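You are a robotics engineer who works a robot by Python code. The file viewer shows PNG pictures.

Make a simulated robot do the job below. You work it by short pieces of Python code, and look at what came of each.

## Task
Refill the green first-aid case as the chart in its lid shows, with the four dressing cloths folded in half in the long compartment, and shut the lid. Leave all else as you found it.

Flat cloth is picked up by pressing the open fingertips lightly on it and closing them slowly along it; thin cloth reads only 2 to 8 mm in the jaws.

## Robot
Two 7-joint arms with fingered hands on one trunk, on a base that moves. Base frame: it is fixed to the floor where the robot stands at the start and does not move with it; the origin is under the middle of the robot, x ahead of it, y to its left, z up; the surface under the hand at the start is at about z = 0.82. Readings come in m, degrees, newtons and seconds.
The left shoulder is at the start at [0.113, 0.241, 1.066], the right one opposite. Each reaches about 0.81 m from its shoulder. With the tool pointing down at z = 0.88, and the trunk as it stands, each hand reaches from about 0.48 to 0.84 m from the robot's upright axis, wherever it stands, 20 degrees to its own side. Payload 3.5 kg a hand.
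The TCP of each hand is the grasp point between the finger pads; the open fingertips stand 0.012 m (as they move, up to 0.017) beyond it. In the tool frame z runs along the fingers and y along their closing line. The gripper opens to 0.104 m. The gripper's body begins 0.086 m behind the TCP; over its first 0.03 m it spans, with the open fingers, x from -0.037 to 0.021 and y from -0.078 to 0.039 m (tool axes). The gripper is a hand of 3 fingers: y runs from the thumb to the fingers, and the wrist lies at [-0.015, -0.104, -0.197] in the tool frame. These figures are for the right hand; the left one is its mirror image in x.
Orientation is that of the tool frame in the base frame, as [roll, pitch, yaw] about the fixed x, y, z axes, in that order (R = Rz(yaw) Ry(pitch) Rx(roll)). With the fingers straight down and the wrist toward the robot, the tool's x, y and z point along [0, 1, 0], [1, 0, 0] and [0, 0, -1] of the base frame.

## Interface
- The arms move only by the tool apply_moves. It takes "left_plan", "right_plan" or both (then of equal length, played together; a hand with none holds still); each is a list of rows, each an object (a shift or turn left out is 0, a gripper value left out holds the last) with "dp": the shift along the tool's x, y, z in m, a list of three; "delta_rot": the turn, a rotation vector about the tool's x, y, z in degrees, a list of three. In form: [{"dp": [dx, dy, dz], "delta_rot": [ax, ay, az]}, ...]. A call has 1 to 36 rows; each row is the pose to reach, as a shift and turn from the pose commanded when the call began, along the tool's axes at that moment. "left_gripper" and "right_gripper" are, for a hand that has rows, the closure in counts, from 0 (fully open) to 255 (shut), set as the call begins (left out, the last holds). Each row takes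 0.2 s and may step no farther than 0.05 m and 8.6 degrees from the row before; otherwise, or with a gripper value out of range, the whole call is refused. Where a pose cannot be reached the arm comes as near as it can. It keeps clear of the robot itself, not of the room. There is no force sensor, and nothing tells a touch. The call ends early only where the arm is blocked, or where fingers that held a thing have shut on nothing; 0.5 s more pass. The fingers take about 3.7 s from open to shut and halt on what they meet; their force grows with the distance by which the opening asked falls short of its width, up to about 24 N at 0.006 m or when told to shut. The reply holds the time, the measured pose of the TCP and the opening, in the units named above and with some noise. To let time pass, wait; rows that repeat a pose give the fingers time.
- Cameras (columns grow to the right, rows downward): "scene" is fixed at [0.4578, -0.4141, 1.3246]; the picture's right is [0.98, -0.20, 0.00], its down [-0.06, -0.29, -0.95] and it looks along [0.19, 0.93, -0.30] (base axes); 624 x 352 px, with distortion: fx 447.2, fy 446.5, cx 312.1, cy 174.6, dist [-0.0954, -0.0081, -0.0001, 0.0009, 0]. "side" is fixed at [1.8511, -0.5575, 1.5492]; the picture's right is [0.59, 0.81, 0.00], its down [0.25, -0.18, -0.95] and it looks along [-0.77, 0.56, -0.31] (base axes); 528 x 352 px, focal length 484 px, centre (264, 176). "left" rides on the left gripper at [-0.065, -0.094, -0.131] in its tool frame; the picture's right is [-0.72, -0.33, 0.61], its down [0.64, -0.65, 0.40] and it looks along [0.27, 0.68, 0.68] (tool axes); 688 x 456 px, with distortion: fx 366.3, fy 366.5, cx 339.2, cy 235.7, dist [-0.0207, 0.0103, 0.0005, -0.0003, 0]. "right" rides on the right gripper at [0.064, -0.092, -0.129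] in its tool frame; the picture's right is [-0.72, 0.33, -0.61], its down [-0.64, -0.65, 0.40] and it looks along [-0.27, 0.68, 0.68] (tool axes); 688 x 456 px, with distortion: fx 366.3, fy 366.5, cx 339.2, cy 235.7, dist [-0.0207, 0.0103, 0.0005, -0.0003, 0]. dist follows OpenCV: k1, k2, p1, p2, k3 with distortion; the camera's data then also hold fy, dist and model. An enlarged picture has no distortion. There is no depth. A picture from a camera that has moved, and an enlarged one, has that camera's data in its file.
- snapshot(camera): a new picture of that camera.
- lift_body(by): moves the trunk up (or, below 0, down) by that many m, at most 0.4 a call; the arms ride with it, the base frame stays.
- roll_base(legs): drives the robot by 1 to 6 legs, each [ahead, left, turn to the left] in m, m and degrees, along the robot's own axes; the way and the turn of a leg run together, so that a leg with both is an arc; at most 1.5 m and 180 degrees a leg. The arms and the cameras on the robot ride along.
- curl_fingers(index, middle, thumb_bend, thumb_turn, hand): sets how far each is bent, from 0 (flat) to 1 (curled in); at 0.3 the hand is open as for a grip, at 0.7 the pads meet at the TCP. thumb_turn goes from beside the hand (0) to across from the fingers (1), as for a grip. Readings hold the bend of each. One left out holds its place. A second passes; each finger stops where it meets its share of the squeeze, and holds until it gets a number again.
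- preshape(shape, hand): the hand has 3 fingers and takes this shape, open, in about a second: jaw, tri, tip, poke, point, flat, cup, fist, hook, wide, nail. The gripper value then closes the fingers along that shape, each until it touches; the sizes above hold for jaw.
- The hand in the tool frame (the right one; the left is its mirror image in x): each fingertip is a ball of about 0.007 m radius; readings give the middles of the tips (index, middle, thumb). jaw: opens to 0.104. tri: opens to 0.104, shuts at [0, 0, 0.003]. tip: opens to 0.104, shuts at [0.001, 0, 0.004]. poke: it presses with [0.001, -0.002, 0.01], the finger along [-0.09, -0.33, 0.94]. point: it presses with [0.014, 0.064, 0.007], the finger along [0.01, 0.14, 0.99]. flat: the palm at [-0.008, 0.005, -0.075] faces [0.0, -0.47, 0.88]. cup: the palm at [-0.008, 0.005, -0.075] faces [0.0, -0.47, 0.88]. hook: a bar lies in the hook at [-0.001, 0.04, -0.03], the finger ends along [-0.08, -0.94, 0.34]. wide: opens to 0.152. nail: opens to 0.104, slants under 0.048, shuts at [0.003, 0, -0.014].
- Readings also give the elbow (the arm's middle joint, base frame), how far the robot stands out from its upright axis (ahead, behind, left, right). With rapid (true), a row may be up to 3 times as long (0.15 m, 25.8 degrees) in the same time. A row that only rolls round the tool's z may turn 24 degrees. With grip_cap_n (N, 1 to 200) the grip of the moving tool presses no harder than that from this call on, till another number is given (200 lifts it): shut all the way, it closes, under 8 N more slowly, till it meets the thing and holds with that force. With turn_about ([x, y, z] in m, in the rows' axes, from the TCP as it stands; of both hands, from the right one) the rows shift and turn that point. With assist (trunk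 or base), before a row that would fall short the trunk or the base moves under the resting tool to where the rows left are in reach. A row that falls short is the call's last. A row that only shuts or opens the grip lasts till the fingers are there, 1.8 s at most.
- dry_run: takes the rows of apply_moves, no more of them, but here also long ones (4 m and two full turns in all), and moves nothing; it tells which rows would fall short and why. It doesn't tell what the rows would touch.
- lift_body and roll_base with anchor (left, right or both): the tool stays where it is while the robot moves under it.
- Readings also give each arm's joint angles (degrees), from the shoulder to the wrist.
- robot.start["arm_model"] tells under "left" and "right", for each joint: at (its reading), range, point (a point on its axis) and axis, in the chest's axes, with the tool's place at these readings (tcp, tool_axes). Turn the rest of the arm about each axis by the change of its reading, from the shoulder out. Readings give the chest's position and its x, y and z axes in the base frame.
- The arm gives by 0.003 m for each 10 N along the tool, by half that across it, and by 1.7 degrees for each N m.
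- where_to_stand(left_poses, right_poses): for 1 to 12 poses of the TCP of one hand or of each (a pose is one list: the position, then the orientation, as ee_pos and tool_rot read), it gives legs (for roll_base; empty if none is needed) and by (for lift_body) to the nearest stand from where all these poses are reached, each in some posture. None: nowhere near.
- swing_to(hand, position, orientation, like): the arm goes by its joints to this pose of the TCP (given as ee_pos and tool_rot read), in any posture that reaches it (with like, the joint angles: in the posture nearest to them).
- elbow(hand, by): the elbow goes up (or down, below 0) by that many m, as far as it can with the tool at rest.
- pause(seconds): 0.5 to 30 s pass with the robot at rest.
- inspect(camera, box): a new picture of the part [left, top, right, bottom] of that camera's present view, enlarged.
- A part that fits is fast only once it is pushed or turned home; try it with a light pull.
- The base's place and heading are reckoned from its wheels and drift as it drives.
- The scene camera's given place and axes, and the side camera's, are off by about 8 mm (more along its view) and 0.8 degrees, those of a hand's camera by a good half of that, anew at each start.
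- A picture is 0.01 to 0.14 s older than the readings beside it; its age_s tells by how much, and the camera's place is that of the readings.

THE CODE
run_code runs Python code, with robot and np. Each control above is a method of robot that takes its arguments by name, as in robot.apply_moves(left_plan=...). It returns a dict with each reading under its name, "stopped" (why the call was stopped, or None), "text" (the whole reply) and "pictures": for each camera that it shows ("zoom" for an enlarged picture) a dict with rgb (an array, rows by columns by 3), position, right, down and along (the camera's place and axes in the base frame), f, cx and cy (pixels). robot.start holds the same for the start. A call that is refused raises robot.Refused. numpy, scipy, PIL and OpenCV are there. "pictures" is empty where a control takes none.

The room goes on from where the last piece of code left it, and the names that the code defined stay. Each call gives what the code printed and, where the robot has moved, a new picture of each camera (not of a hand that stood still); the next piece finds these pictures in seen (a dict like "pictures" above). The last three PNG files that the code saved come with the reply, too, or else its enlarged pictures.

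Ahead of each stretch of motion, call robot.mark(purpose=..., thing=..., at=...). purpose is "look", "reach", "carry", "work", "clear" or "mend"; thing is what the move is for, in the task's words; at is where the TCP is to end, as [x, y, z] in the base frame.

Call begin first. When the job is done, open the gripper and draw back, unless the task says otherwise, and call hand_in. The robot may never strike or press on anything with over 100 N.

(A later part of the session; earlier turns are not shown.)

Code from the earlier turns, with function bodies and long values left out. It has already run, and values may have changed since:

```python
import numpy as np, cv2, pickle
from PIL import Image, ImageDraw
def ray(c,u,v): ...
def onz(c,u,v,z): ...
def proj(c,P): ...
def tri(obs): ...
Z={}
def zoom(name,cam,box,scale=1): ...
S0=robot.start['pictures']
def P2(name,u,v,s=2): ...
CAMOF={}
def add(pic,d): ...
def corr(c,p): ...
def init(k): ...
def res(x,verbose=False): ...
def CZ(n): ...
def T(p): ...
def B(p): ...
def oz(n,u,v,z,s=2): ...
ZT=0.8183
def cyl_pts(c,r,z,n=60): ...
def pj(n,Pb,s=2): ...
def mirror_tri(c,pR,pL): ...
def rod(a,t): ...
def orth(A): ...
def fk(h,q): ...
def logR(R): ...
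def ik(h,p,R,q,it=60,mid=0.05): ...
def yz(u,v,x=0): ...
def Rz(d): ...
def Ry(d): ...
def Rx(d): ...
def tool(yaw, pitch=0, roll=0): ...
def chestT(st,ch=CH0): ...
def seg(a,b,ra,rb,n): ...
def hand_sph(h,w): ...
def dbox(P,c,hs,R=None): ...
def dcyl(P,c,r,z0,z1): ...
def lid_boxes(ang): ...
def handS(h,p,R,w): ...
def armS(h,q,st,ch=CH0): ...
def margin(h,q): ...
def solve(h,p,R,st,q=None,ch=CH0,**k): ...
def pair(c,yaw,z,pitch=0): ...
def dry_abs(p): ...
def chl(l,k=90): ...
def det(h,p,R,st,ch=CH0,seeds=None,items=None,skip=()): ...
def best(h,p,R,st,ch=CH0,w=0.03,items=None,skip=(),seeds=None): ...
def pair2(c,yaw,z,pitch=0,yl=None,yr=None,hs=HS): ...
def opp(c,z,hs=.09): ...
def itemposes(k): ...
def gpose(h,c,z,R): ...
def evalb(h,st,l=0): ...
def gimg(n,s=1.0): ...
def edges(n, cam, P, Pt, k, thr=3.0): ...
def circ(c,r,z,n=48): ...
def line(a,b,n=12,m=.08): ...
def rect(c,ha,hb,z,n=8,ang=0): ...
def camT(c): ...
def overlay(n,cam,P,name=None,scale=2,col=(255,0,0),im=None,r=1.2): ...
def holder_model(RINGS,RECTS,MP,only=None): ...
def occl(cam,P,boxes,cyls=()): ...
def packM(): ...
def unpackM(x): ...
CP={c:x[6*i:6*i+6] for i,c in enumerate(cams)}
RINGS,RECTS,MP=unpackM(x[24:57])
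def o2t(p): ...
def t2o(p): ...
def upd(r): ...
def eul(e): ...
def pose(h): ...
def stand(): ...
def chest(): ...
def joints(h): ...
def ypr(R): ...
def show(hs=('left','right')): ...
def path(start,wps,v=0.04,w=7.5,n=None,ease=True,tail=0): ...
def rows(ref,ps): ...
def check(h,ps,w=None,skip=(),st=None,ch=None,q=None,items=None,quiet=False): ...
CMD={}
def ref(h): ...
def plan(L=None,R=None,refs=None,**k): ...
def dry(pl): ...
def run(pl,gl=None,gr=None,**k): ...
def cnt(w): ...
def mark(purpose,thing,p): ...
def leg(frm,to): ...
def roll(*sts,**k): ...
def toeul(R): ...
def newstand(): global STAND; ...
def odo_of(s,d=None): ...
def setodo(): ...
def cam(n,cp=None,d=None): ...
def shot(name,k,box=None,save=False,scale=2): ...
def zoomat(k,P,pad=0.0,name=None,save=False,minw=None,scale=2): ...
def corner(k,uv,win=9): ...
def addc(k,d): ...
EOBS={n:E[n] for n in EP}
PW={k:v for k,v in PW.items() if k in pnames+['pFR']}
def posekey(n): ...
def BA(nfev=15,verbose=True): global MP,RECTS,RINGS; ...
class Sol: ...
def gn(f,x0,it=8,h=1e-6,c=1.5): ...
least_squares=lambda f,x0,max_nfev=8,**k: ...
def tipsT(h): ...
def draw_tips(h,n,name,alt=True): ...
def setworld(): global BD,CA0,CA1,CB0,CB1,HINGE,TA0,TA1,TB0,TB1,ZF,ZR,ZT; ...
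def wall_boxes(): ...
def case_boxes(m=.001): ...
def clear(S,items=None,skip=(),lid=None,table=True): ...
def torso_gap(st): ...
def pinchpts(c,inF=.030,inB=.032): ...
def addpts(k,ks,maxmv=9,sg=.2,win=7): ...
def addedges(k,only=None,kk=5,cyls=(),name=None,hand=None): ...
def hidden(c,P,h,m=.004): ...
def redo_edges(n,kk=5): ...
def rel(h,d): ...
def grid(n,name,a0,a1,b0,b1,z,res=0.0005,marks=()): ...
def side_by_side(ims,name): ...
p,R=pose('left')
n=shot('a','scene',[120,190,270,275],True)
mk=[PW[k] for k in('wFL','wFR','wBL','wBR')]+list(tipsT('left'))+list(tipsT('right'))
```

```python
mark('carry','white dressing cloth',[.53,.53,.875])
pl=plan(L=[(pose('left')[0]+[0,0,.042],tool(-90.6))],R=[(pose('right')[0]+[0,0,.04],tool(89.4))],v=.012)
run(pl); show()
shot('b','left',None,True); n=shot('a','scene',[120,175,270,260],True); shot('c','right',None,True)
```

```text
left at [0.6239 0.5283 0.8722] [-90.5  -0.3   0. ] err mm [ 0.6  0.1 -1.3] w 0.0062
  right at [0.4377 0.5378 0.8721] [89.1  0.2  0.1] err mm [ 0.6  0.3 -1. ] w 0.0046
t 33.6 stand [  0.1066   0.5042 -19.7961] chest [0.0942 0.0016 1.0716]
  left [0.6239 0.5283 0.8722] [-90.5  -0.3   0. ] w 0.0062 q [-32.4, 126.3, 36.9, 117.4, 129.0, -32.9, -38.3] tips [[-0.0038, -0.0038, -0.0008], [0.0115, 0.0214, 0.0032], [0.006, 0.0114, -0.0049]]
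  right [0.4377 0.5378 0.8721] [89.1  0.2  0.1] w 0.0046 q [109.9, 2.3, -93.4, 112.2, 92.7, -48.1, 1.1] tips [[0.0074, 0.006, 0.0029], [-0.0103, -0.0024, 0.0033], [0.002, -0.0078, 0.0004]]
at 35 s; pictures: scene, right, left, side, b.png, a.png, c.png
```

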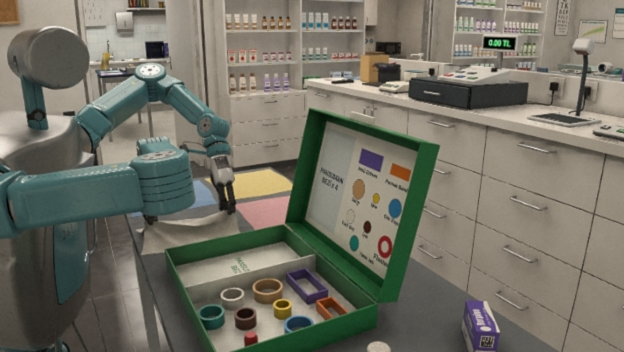

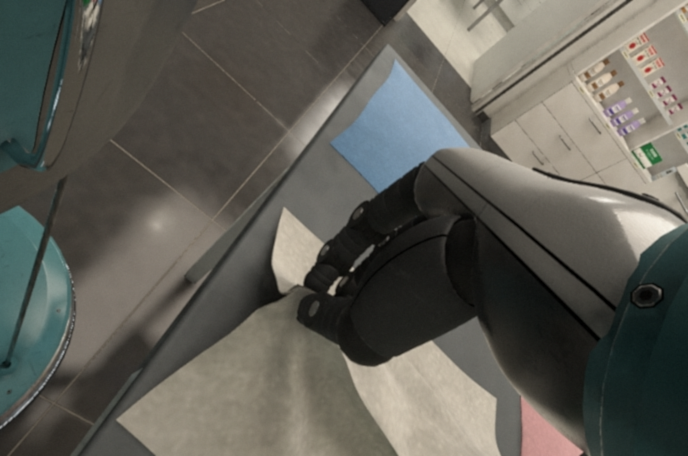

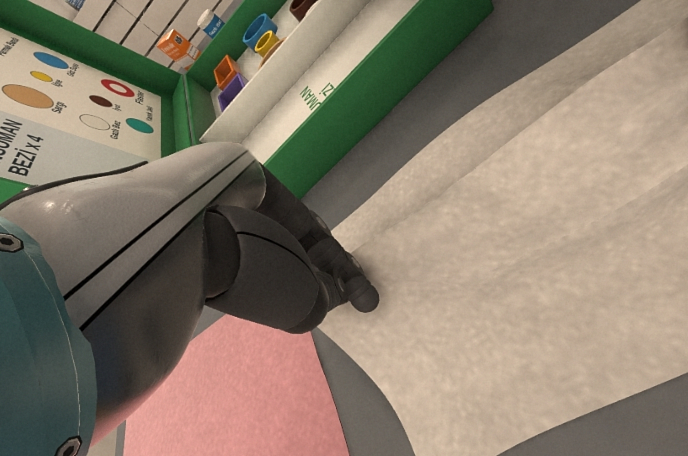

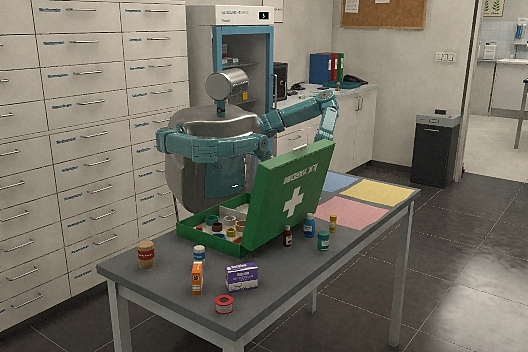

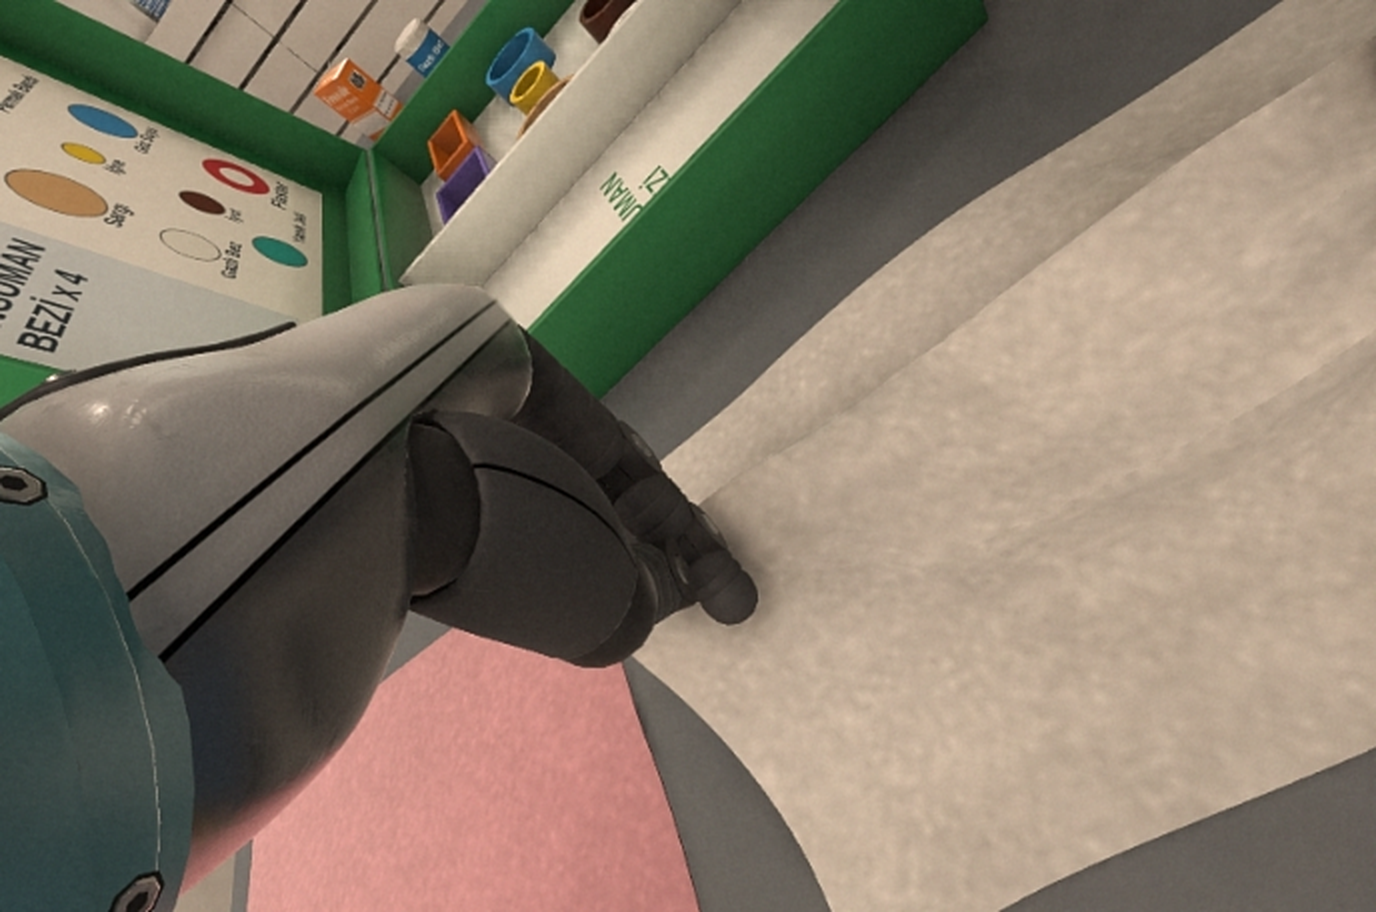

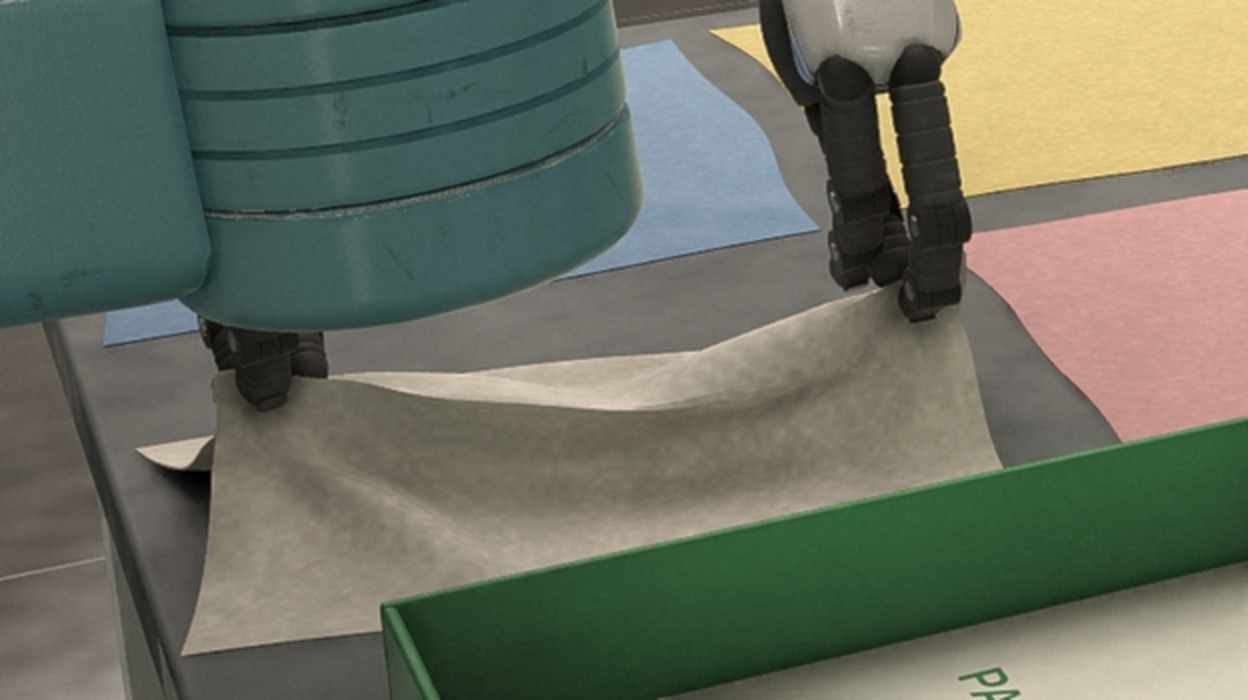

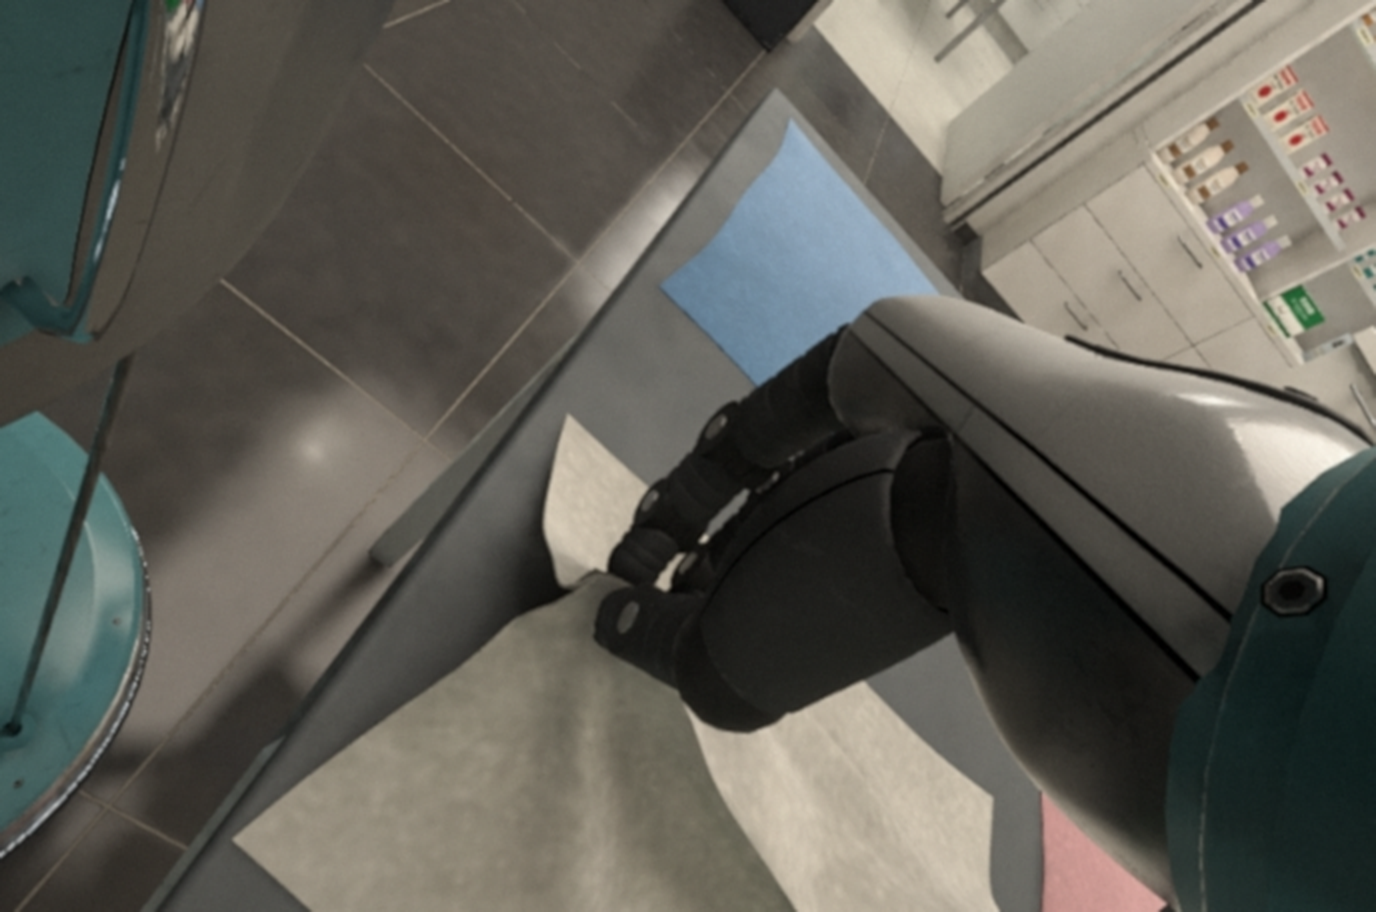

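```python
mark('carry','white dressing cloth',[.555,.50,1.0])
pl=plan(L=[(np.array([.629,.528,.94]),tool(-90.6)),(np.array([.655,.50,1.0]),tool(-90))],R=[(np.array([.4345,.536,.94]),tool(89.4)),(np.array([.459,.508,1.0]),tool(90))],v=.022)
for h in pl: check(h,pl[h][1])
run(pl); show()
shot('b','left',None,True); n=shot('a','scene',[110,140,290,260],True); shot('c','right',None,True)
```

```text
left: n=8 ikerr=0.0000 margin=(16, 7) hand=(0.0537, 'table', 0) arm=(0.2126, 'table', 0) self=(0.087, 7) qend=[-29. 131.  53. 103. 138. -53. -35.]
  right: n=8 ikerr=0.0000 margin=(25, 0) hand=(0.0537, 'table', 0) arm=(0.1709, 'case', 0) self=(0.015, 2) qend=[117.   6. -76. 105. 111. -65.  -8.]
  left at [0.6553 0.4993 1.0004] [-90.1   0.3   0.1] err mm [ 0.3 -0.7  0.4] w 0.0064
  right at [0.4593 0.5082 1.0003] [90.1 -0.3 -0.2] err mm [0.3 0.2 0.3] w 0.0046
t 37.1 stand [  0.1066   0.5042 -19.7961] chest [0.0943 0.0015 1.0717]
  left [0.6553 0.4993 1.0004] [-90.1   0.3   0.1] w 0.0064 q [-27.2, 131.8, 50.3, 102.8, 140.4, -51.5, -37.1] tips [[-0.0039, -0.0046, -0.001], [0.0107, 0.0221, 0.0029], [0.006, 0.0114, -0.0049]]
  right [0.4593 0.5082 1.0003] [90.1 -0.3 -0.2] w 0.0046 q [119.1, 6.2, -78.1, 104.6, 112.7, -62.8, -9.5] tips [[0.0074, 0.006, 0.0029], [-0.0103, -0.0024, 0.0033], [0.002, -0.0078, 0.0004]]
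at 39 s; pictures: scene, right, left, side, b.png, a.png, c.png
```

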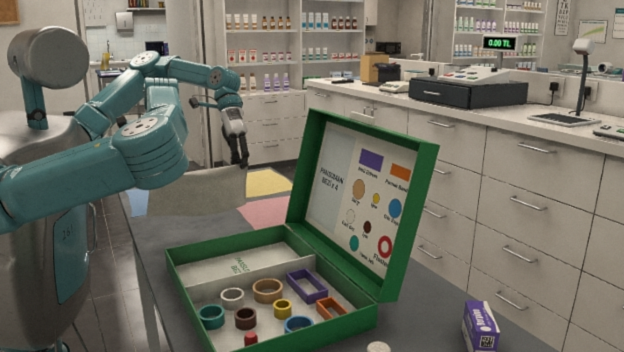

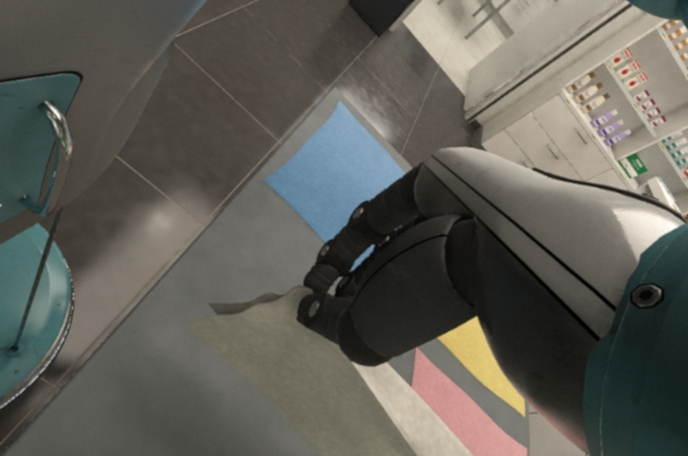

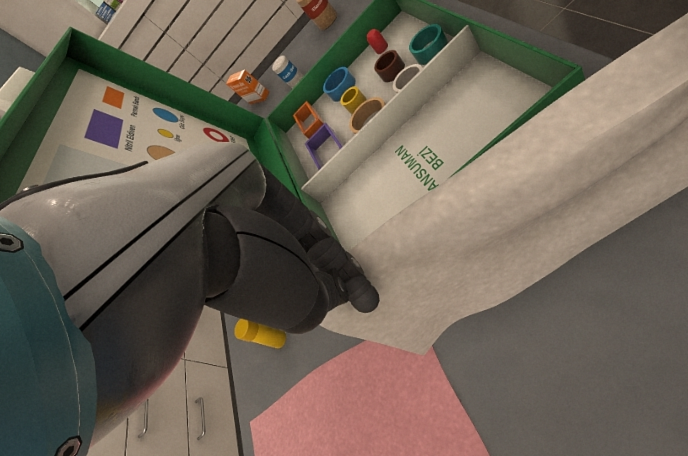

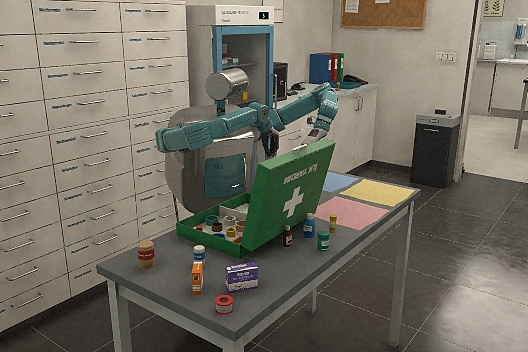

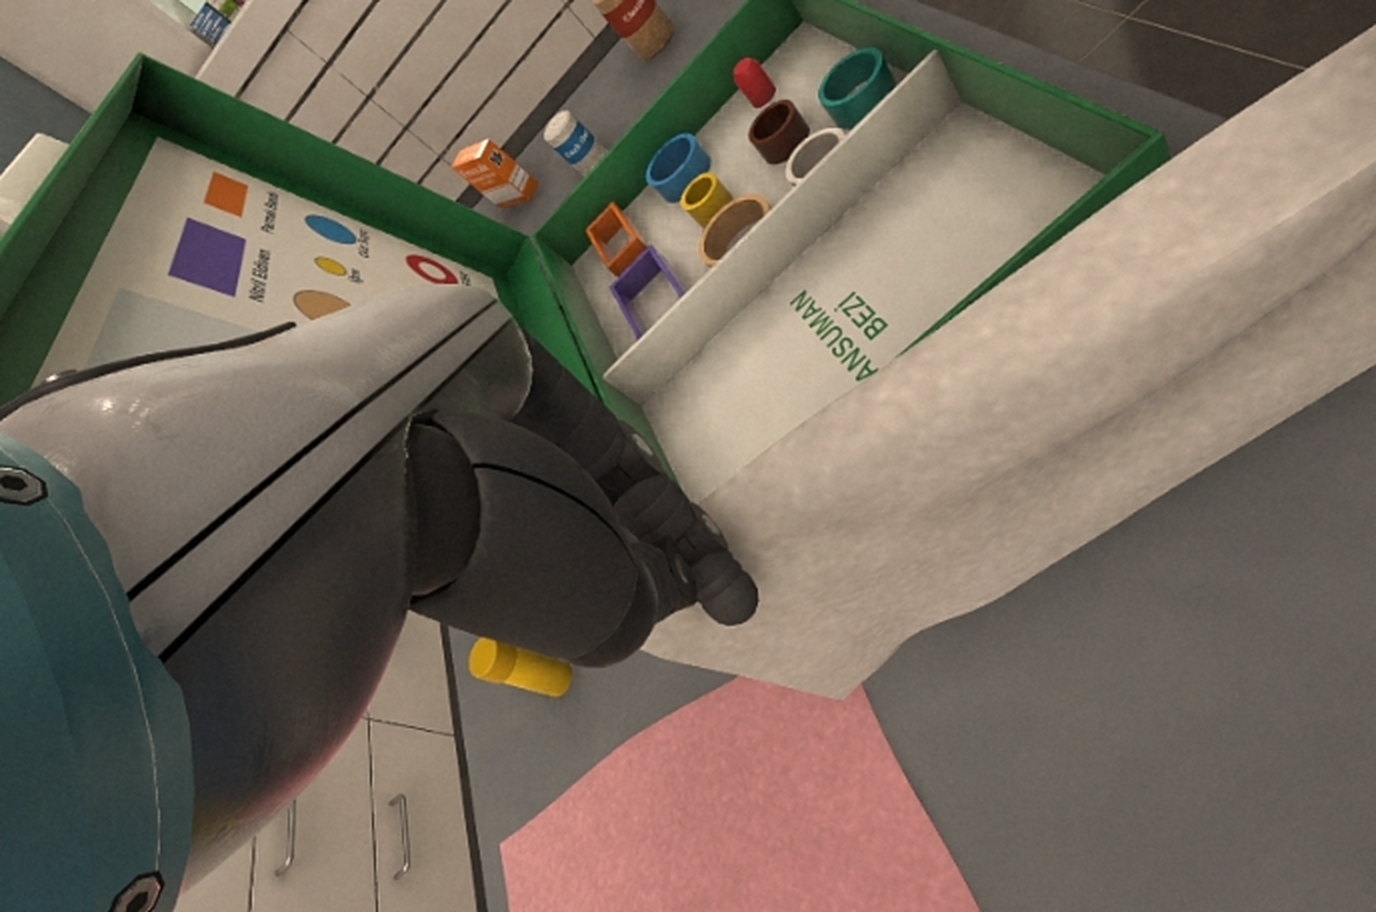

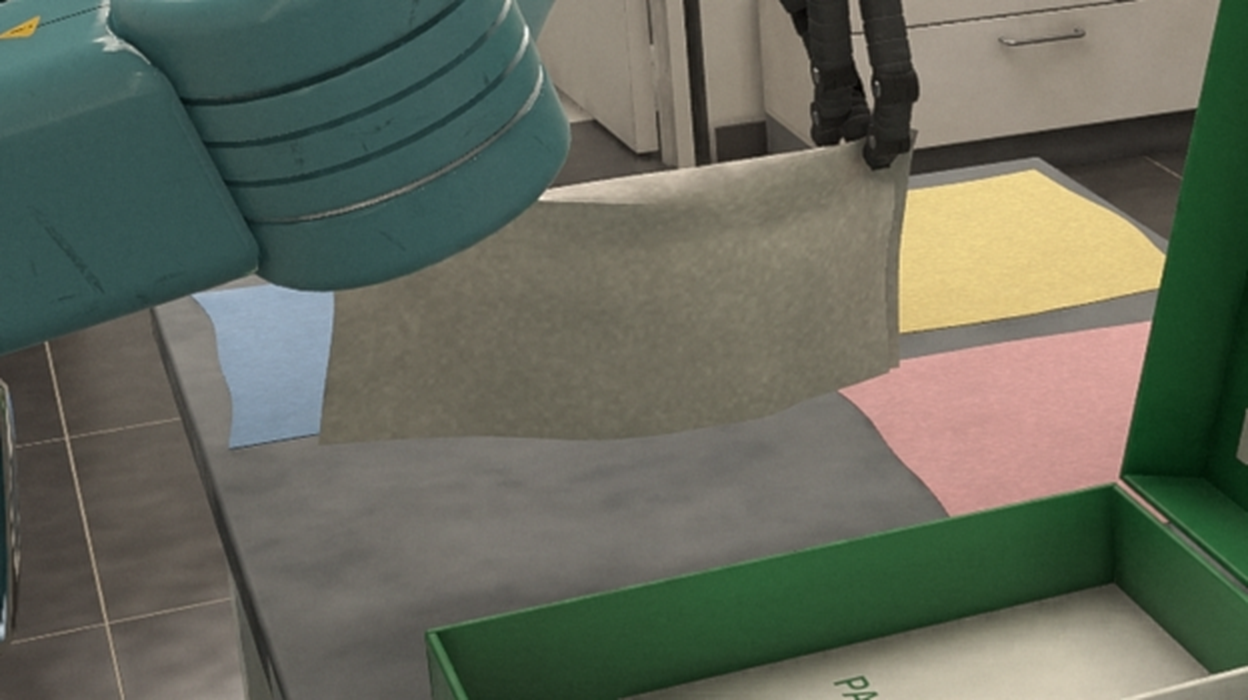

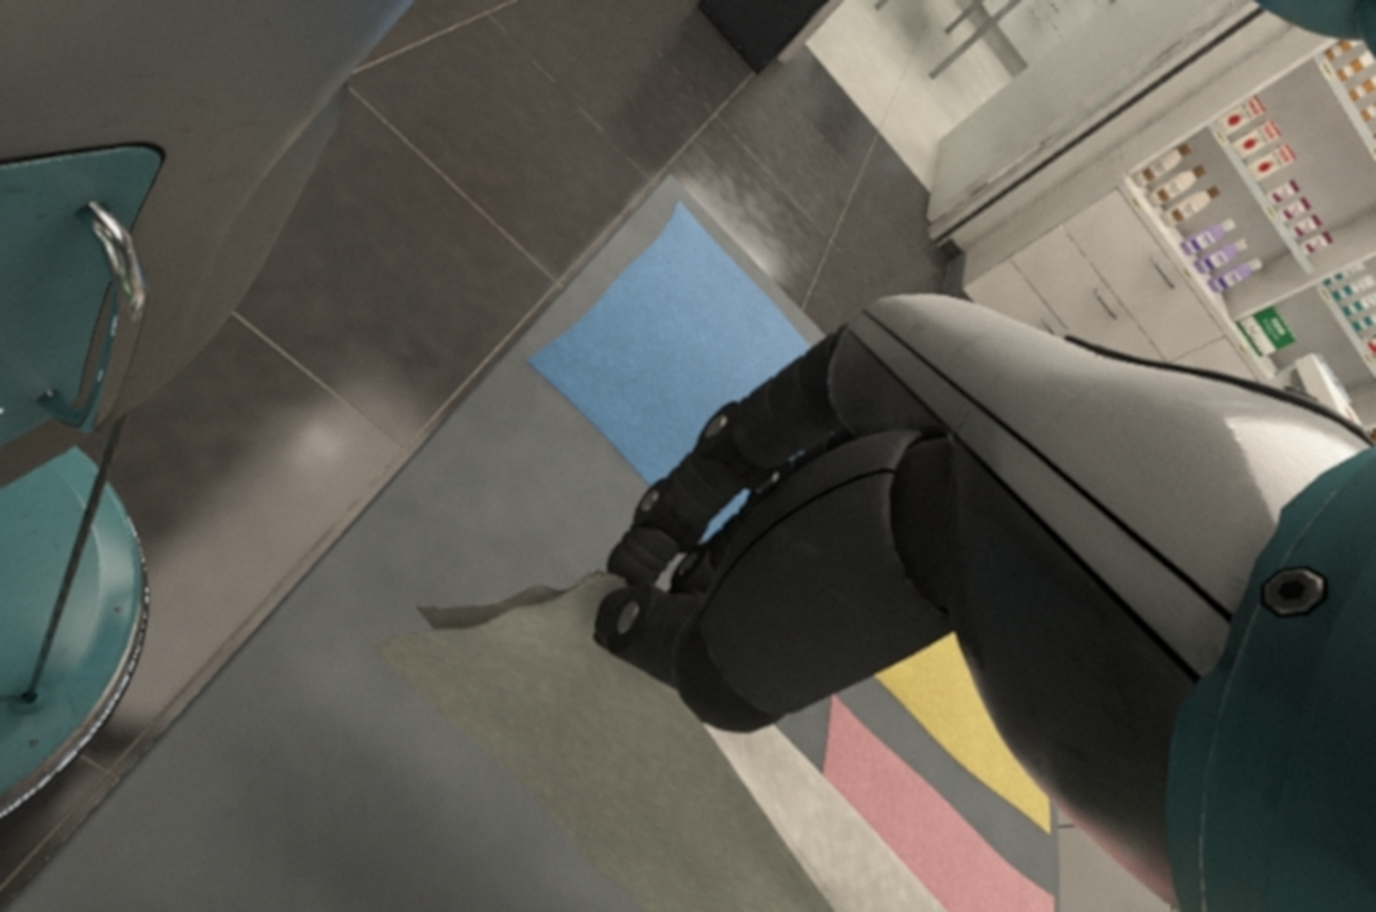

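```python
def px(n,u,v,s=2): return (cam(n),(u+.5)/s-.5,(v+.5)/s-.5)
print('near right layer',tri([px('c',378,650),px('a',319,443)]))
print('far left layer',tri([px('b',845,698),px('a',899,367)]))
def onplane(c,u,v,ax,val):
    o,d=ray(c,u,v); return o+d*(val-o[ax])/d[ax]
print('near left layer',onplane(*px('c',417,607),0,.435))
for uv in((890,372),(620,440),(916,130),(640,205)): print(uv,onplane(*px('a',*uv),1,.495))
print('near ridge end',onplane(*px('c',578,583),1,.508))
n1=addedges('left',['blue','yellow','orange','teal','brown','flaster'],kk=6,hand='left'); BA(verbose=False); redo_edges(n1,3); BA(verbose=False); setworld()
overlay(n1,cam(n1),holder_model(RINGS,RECTS,MP)[0][EOBS[n1][0]],'o.png')
yz1=shot('y1','left',[205,290,325,370],True)
print(CA0,CA1,CB0,CB1,BD,ZT,ZR); show()
```

```text
near right layer (array([0.4244, 0.4984, 0.898 ]), [0.001, 0.001])
far left layer (array([0.6731, 0.4922, 0.8866]), [0.0005, 0.0005])
near left layer [0.435  0.5428 0.842 ]
(890, 372) [0.6702 0.495  0.884 ]
(620, 440) [0.5455 0.495  0.8757]
(916, 130) [0.6882 0.495  0.9969]
(640, 205) [0.5626 0.495  0.9809]
near ridge end [0.4445 0.508  0.9852]
p25 left 466 med|e| px 2.32
cost 442.1 3
scene [  3.9  15.2 -12.7] [-0.34 -0.36 -0.02] sd [1.3 2.5 1.8]
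side [-8.3  3.1  2.4] [-0.1   0.38 -0.23] sd [3.2 2.7 4.6]
left [-2.5  3.7 -7.6] [-0.17  0.06  0.02] sd [1.8 1.3 1.9]
right [  3.1   2.5 -12.2] [ 0.09  0.02 -0.06] sd [1.7 1.2 1.9]
{'table': 0.8171, 'cloth': 0.818, 'rim': 0.8663, 'gtop': 0.8835, 'otop': 0.8867, 'lid': 1.1462} sd table 0.0027 drift {1: [1.7, -0.7, 0.2]}
cost 228.7 3
scene [  3.8  15.2 -12.8] [-0.35 -0.35 -0.02] sd [1.3 2.5 1.8]
side [-8.5  2.9  2.3] [-0.1   0.38 -0.22] sd [3.2 2.7 4.6]
left [-2.4  3.6 -7.7] [-0.16  0.04  0.02] sd [1.8 1.3 1.9]
right [  3.2   2.5 -12.2] [ 0.08  0.02 -0.05] sd [1.7 1.2 1.9]
{'table': 0.8172, 'cloth': 0.8181, 'rim': 0.8663, 'gtop': 0.8836, 'otop': 0.8868, 'lid': 1.1462} sd table 0.0027 drift {1: [1.7, -0.8, 0.2]}
0.4380435134030361 0.7256071018217702 -0.015838662722193916 0.36774263048002664 0.20555962201940817 0.8171682645373229 0.866338625694453
t 37.1 stand [  0.107    0.5049 -19.764 ] chest [0.0943 0.0015 1.0717]
  left [0.6556 0.5003 1.0004] [-90.06   0.3    0.1 ] w 0.0064 q [-27.2, 131.8, 50.3, 102.8, 140.4, -51.5, -37.1] tips [[-0.0039, -0.0046, -0.001], [0.0107, 0.0221, 0.0029], [0.006, 0.0114, -0.0049]]
  right [0.4597 0.509  1.0003] [90.14 -0.3  -0.2 ] w 0.0046 q [119.1, 6.2, -78.1, 104.6, 112.7, -62.8, -9.5] tips [[0.0074, 0.006, 0.0029], [-0.0103, -0.0024, 0.0033], [0.002, -0.0078, 0.0004]]
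at 43 s; pictures: o.png, y1.png
```

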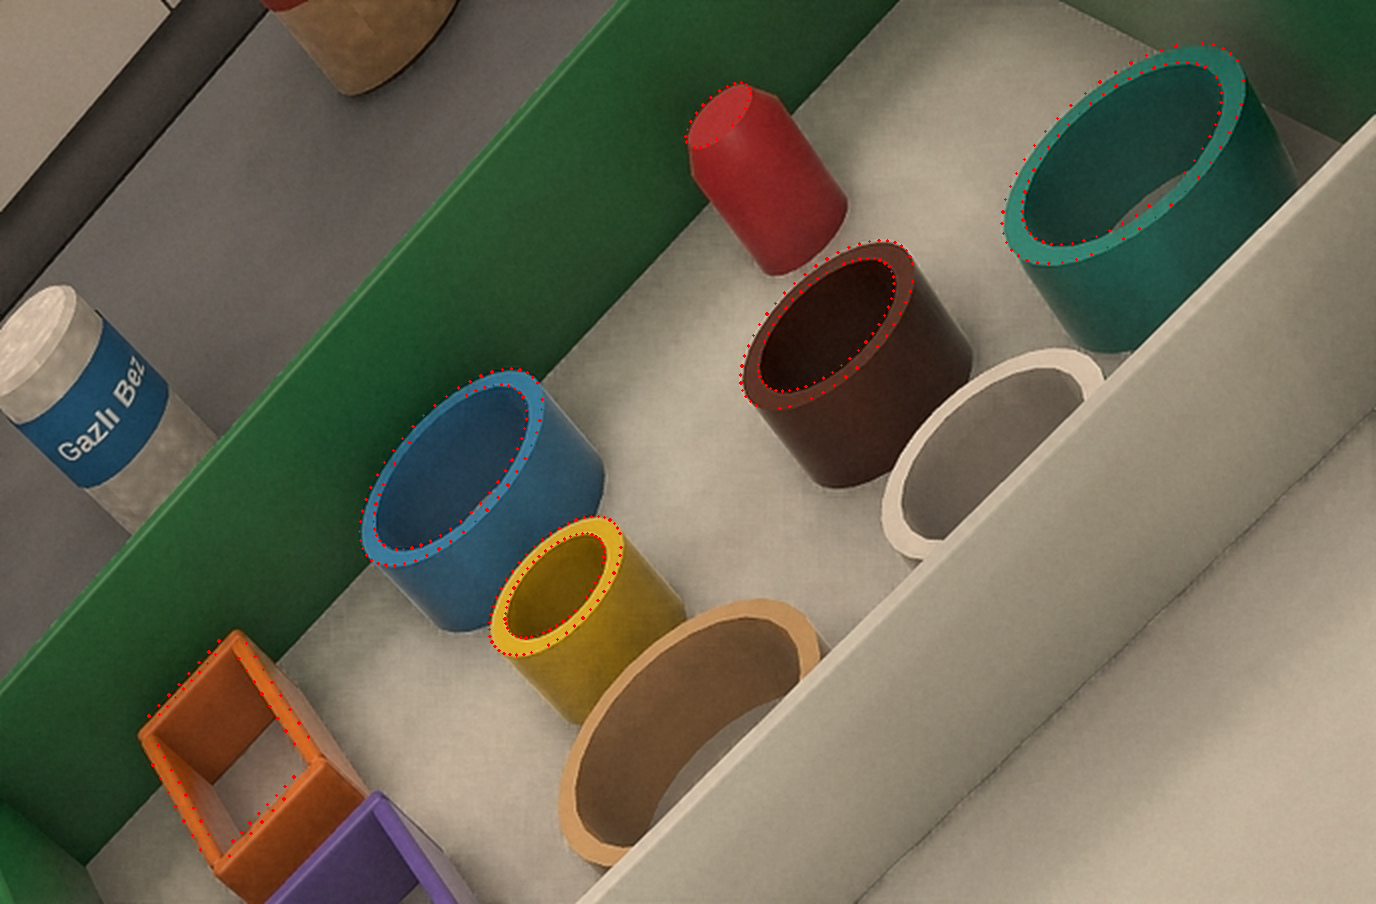

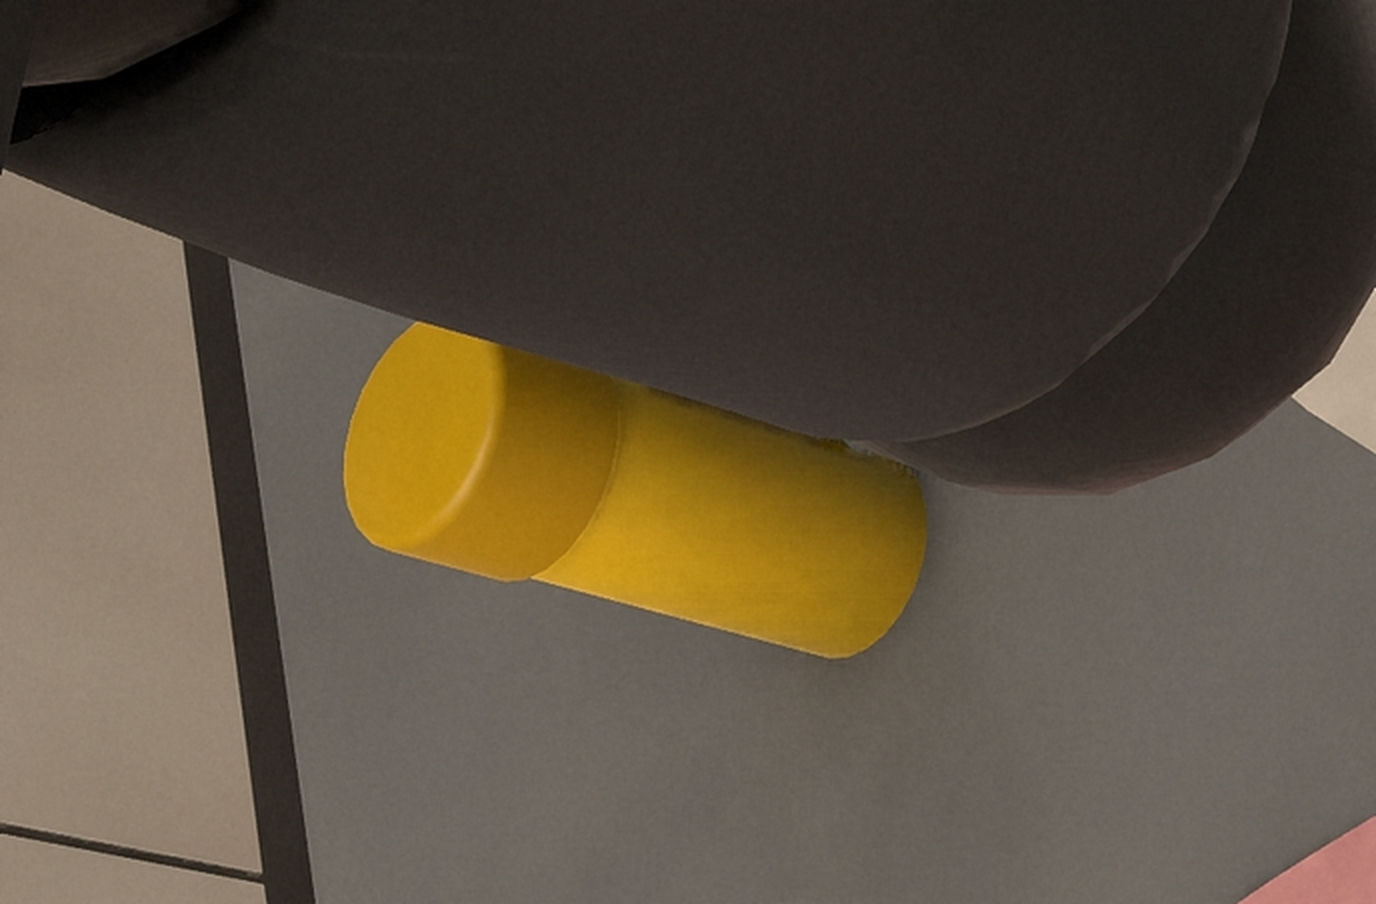

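```python
CAMTOOL={}
def camtool(n):
    h=CAMOF[n]
    if h not in CAMTOOL:
        c=S0[h]; p=np.array(robot.start[h+'_ee_pos']); R=eul(robot.start[h+'_tool_rot']); CAMTOOL[h]={'position':R.T@(c['position']-p),**{a:R.T@c[a] for a in('right','down','along')}}
    return corr({**Z[n],**CAMTOOL[h]},CP[h])
def tp(n,u,v,x): return onplane(camtool(n),(u+.5)/2-.5,(v+.5)/2-.5,0,x)
n46=[n for n in Z if CAMOF[n]=='right' and n[0]=='p'][-1]; print(n46)
print('shut',tp('c',651,498,.0155),tp('c',717,427,.018),tp('c',627,615,.0095))
print('46',tp(n46,650,205,.0155),tp(n46,763,92,.018),tp(n46,485,693,.009))
print('open',tp('r2',990,622,.015),tp('r2',1125,533,.018),tp('r3',842,533,.009))
```

```text
p23
shut [ 0.0155  0.0164 -0.0076] [ 0.018   0.0249 -0.0319] [ 0.0095 -0.0174 -0.0115]
46 [ 0.0155  0.0338 -0.0104] [ 0.018   0.0377 -0.035 ] [ 0.009  -0.041  -0.0148]
open [ 0.015   0.0488 -0.0125] [ 0.018   0.0378 -0.0369] [ 0.009  -0.0531 -0.0127]
at 43 s; pictures: none, as the robot has not moved
```

```python
def hand_sph(h,w):
    s=[]; f=w/0.104; ty=w/2+0.007; tz=0.0045
    for x,xm in((0.006,0.012),(-0.011,-0.016)):
        dip=[x+.1*(xm-x),0.0164+.44*w,-0.008-.03*w]; pip=[(x+xm)/2,0.025+.33*w,-0.032-.05*w]
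        s+=[seg([x,ty,tz],dip,0.0075,0.0085,3),seg(dip,pip,.0085,.009,4)[1:],seg(pip,[xm,0.034,-0.076],0.009,0.011,5)]
    ip=[0,-min(.0174+.5*w,.054),-.013]; mc=[0,-min(.024+.3*w,.043),-.046]
    s+=[seg([0,-ty,tz-.001],ip,0.008,0.0095,3),seg(ip,mc,.0095,.012,5)[1:],seg(mc,[0,-0.029,-0.08],0.014,0.017,4)]
    for x in(-0.02,0.005): s+=[seg([x,0.022,-0.085],[x,-0.048,-0.115],0.015,0.024,6)]
    s+=[np.array([[-0.015,-0.06,-0.135,0.042],[-0.015,-0.08,-0.163,0.042],[-0.015,-0.104,-0.197,0.052],[0.072,-0.108,-0.142,0.021],[0.04,-0.095,-0.15,0.012]])]
    s=np.vstack(s)
    if h=='left': s[:,0]*=-1
    return s
def ridge(pts,aL,aR,oL,oR):
    L=[(np.array([aL,q[0]+oL,q[1]]),tool(-90,q[2] if len(q)>2 else 0)) for q in pts]; R=[(np.array([aR,q[0]+oR,q[1]]),tool(90,q[3] if len(q)>3 else 0)) for q in pts]
    return dict(L=L,R=R)
GEO=(.682,.486,.016,.003)
pl=plan(**ridge([(.40,1.012),(.30,1.003),(.245,.97),(.222,.952)],*GEO),v=.028)
q={h:check(h,pl[h][1]) for h in pl}; dry(pl)
LAY=[(.225,.94),(.238,.925,0,2),(.265,.903,0,5),(.294,.878,0,8),(.313,.858,0,10),(.322,.848,0,10)]
pl2=plan(**ridge(LAY,*GEO),refs={h:pl[h][1][-1] for h in pl},v=.012)
for h in pl2: check(h,pl2[h][1],q=q[h],w=.02 if h=='right' else 0,skip=('table',))
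mark('carry','white dressing cloth',[.584,.33,.848])
run(pl); show()
shot('b','left',None,True); n=shot('a','scene',[140,165,340,300],True); shot('c','right',None,True)
```

```text
left: n=13 ikerr=0.1603 margin=(1, 3) hand=(0.046, 'lid', 12) arm=(0.1137, 'lid', 10) self=(0.064, 4) qend=[-65. 146.  87.  95. 100. -43.  -7.]
  right: n=13 ikerr=0.0000 margin=(31, 0) hand=(0.0805, 'case', 12) arm=(0.1895, 'case', 12) self=(0.024, 0) qend=[101.  47. -69. 106. 120. -83. -48.]
  dry: left hand would fall short: row 6, 7, 8, 9, 10, 11, 12, 13 (row 6: joint 2 at its end (1 is at the shoulder); short by 0.019 m and 0.0 degrees; another posture of the arm reaches the last pose; with assist the robot looks for a place from which the rows are in reach)
  left: n=14 ikerr=0.1708 margin=(1, 0) hand=(-0.0028, 'case', 13) arm=(0.1025, 'lid', 13) self=(0.066, 0) qend=[-65. 146.  73.  93. 108. -38. -19.]
  right: n=14 ikerr=0.0000 margin=(32, 0) hand=(0.0063, 'case', 13) arm=(0.0964, 'case', 13) self=(0.078, 13) qend=[ 85.  40. -73. 112. 109. -64. -47.]
  left at [0.6819 0.3904 1.011 ] [-89.66  -0.1    0.4 ] err mm [ -0.1 152.4  59. ] w 0.0064
  right at [0.4857 0.3687 1.0109] [90.04  0.2   0.  ] err mm [ -0.3 143.7  58.9] w 0.0046
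t 44.8 stand [  0.107    0.5049 -19.764 ] chest [0.0934 0.0015 1.0723]
  left [0.6819 0.3904 1.011 ] [-89.66  -0.1    0.4 ] w 0.0064 q [-55.8, 146.6, 87.6, 83.9, 117.1, -64.7, -20.5] tips [[-0.0039, -0.0046, -0.001], [0.0107, 0.0221, 0.0029], [0.006, 0.0114, -0.0049]]
  right [0.4857 0.3687 1.0109] [90.04  0.2   0.  ] w 0.0046 q [113.8, 27.2, -73.4, 106.2, 120.7, -74.0, -27.1] tips [[0.0074, 0.006, 0.0029], [-0.0103, -0.0024, 0.0033], [0.002, -0.0078, 0.0004]]
at 46 s; pictures: scene, right, left, side, b.png, a.png, c.png
```

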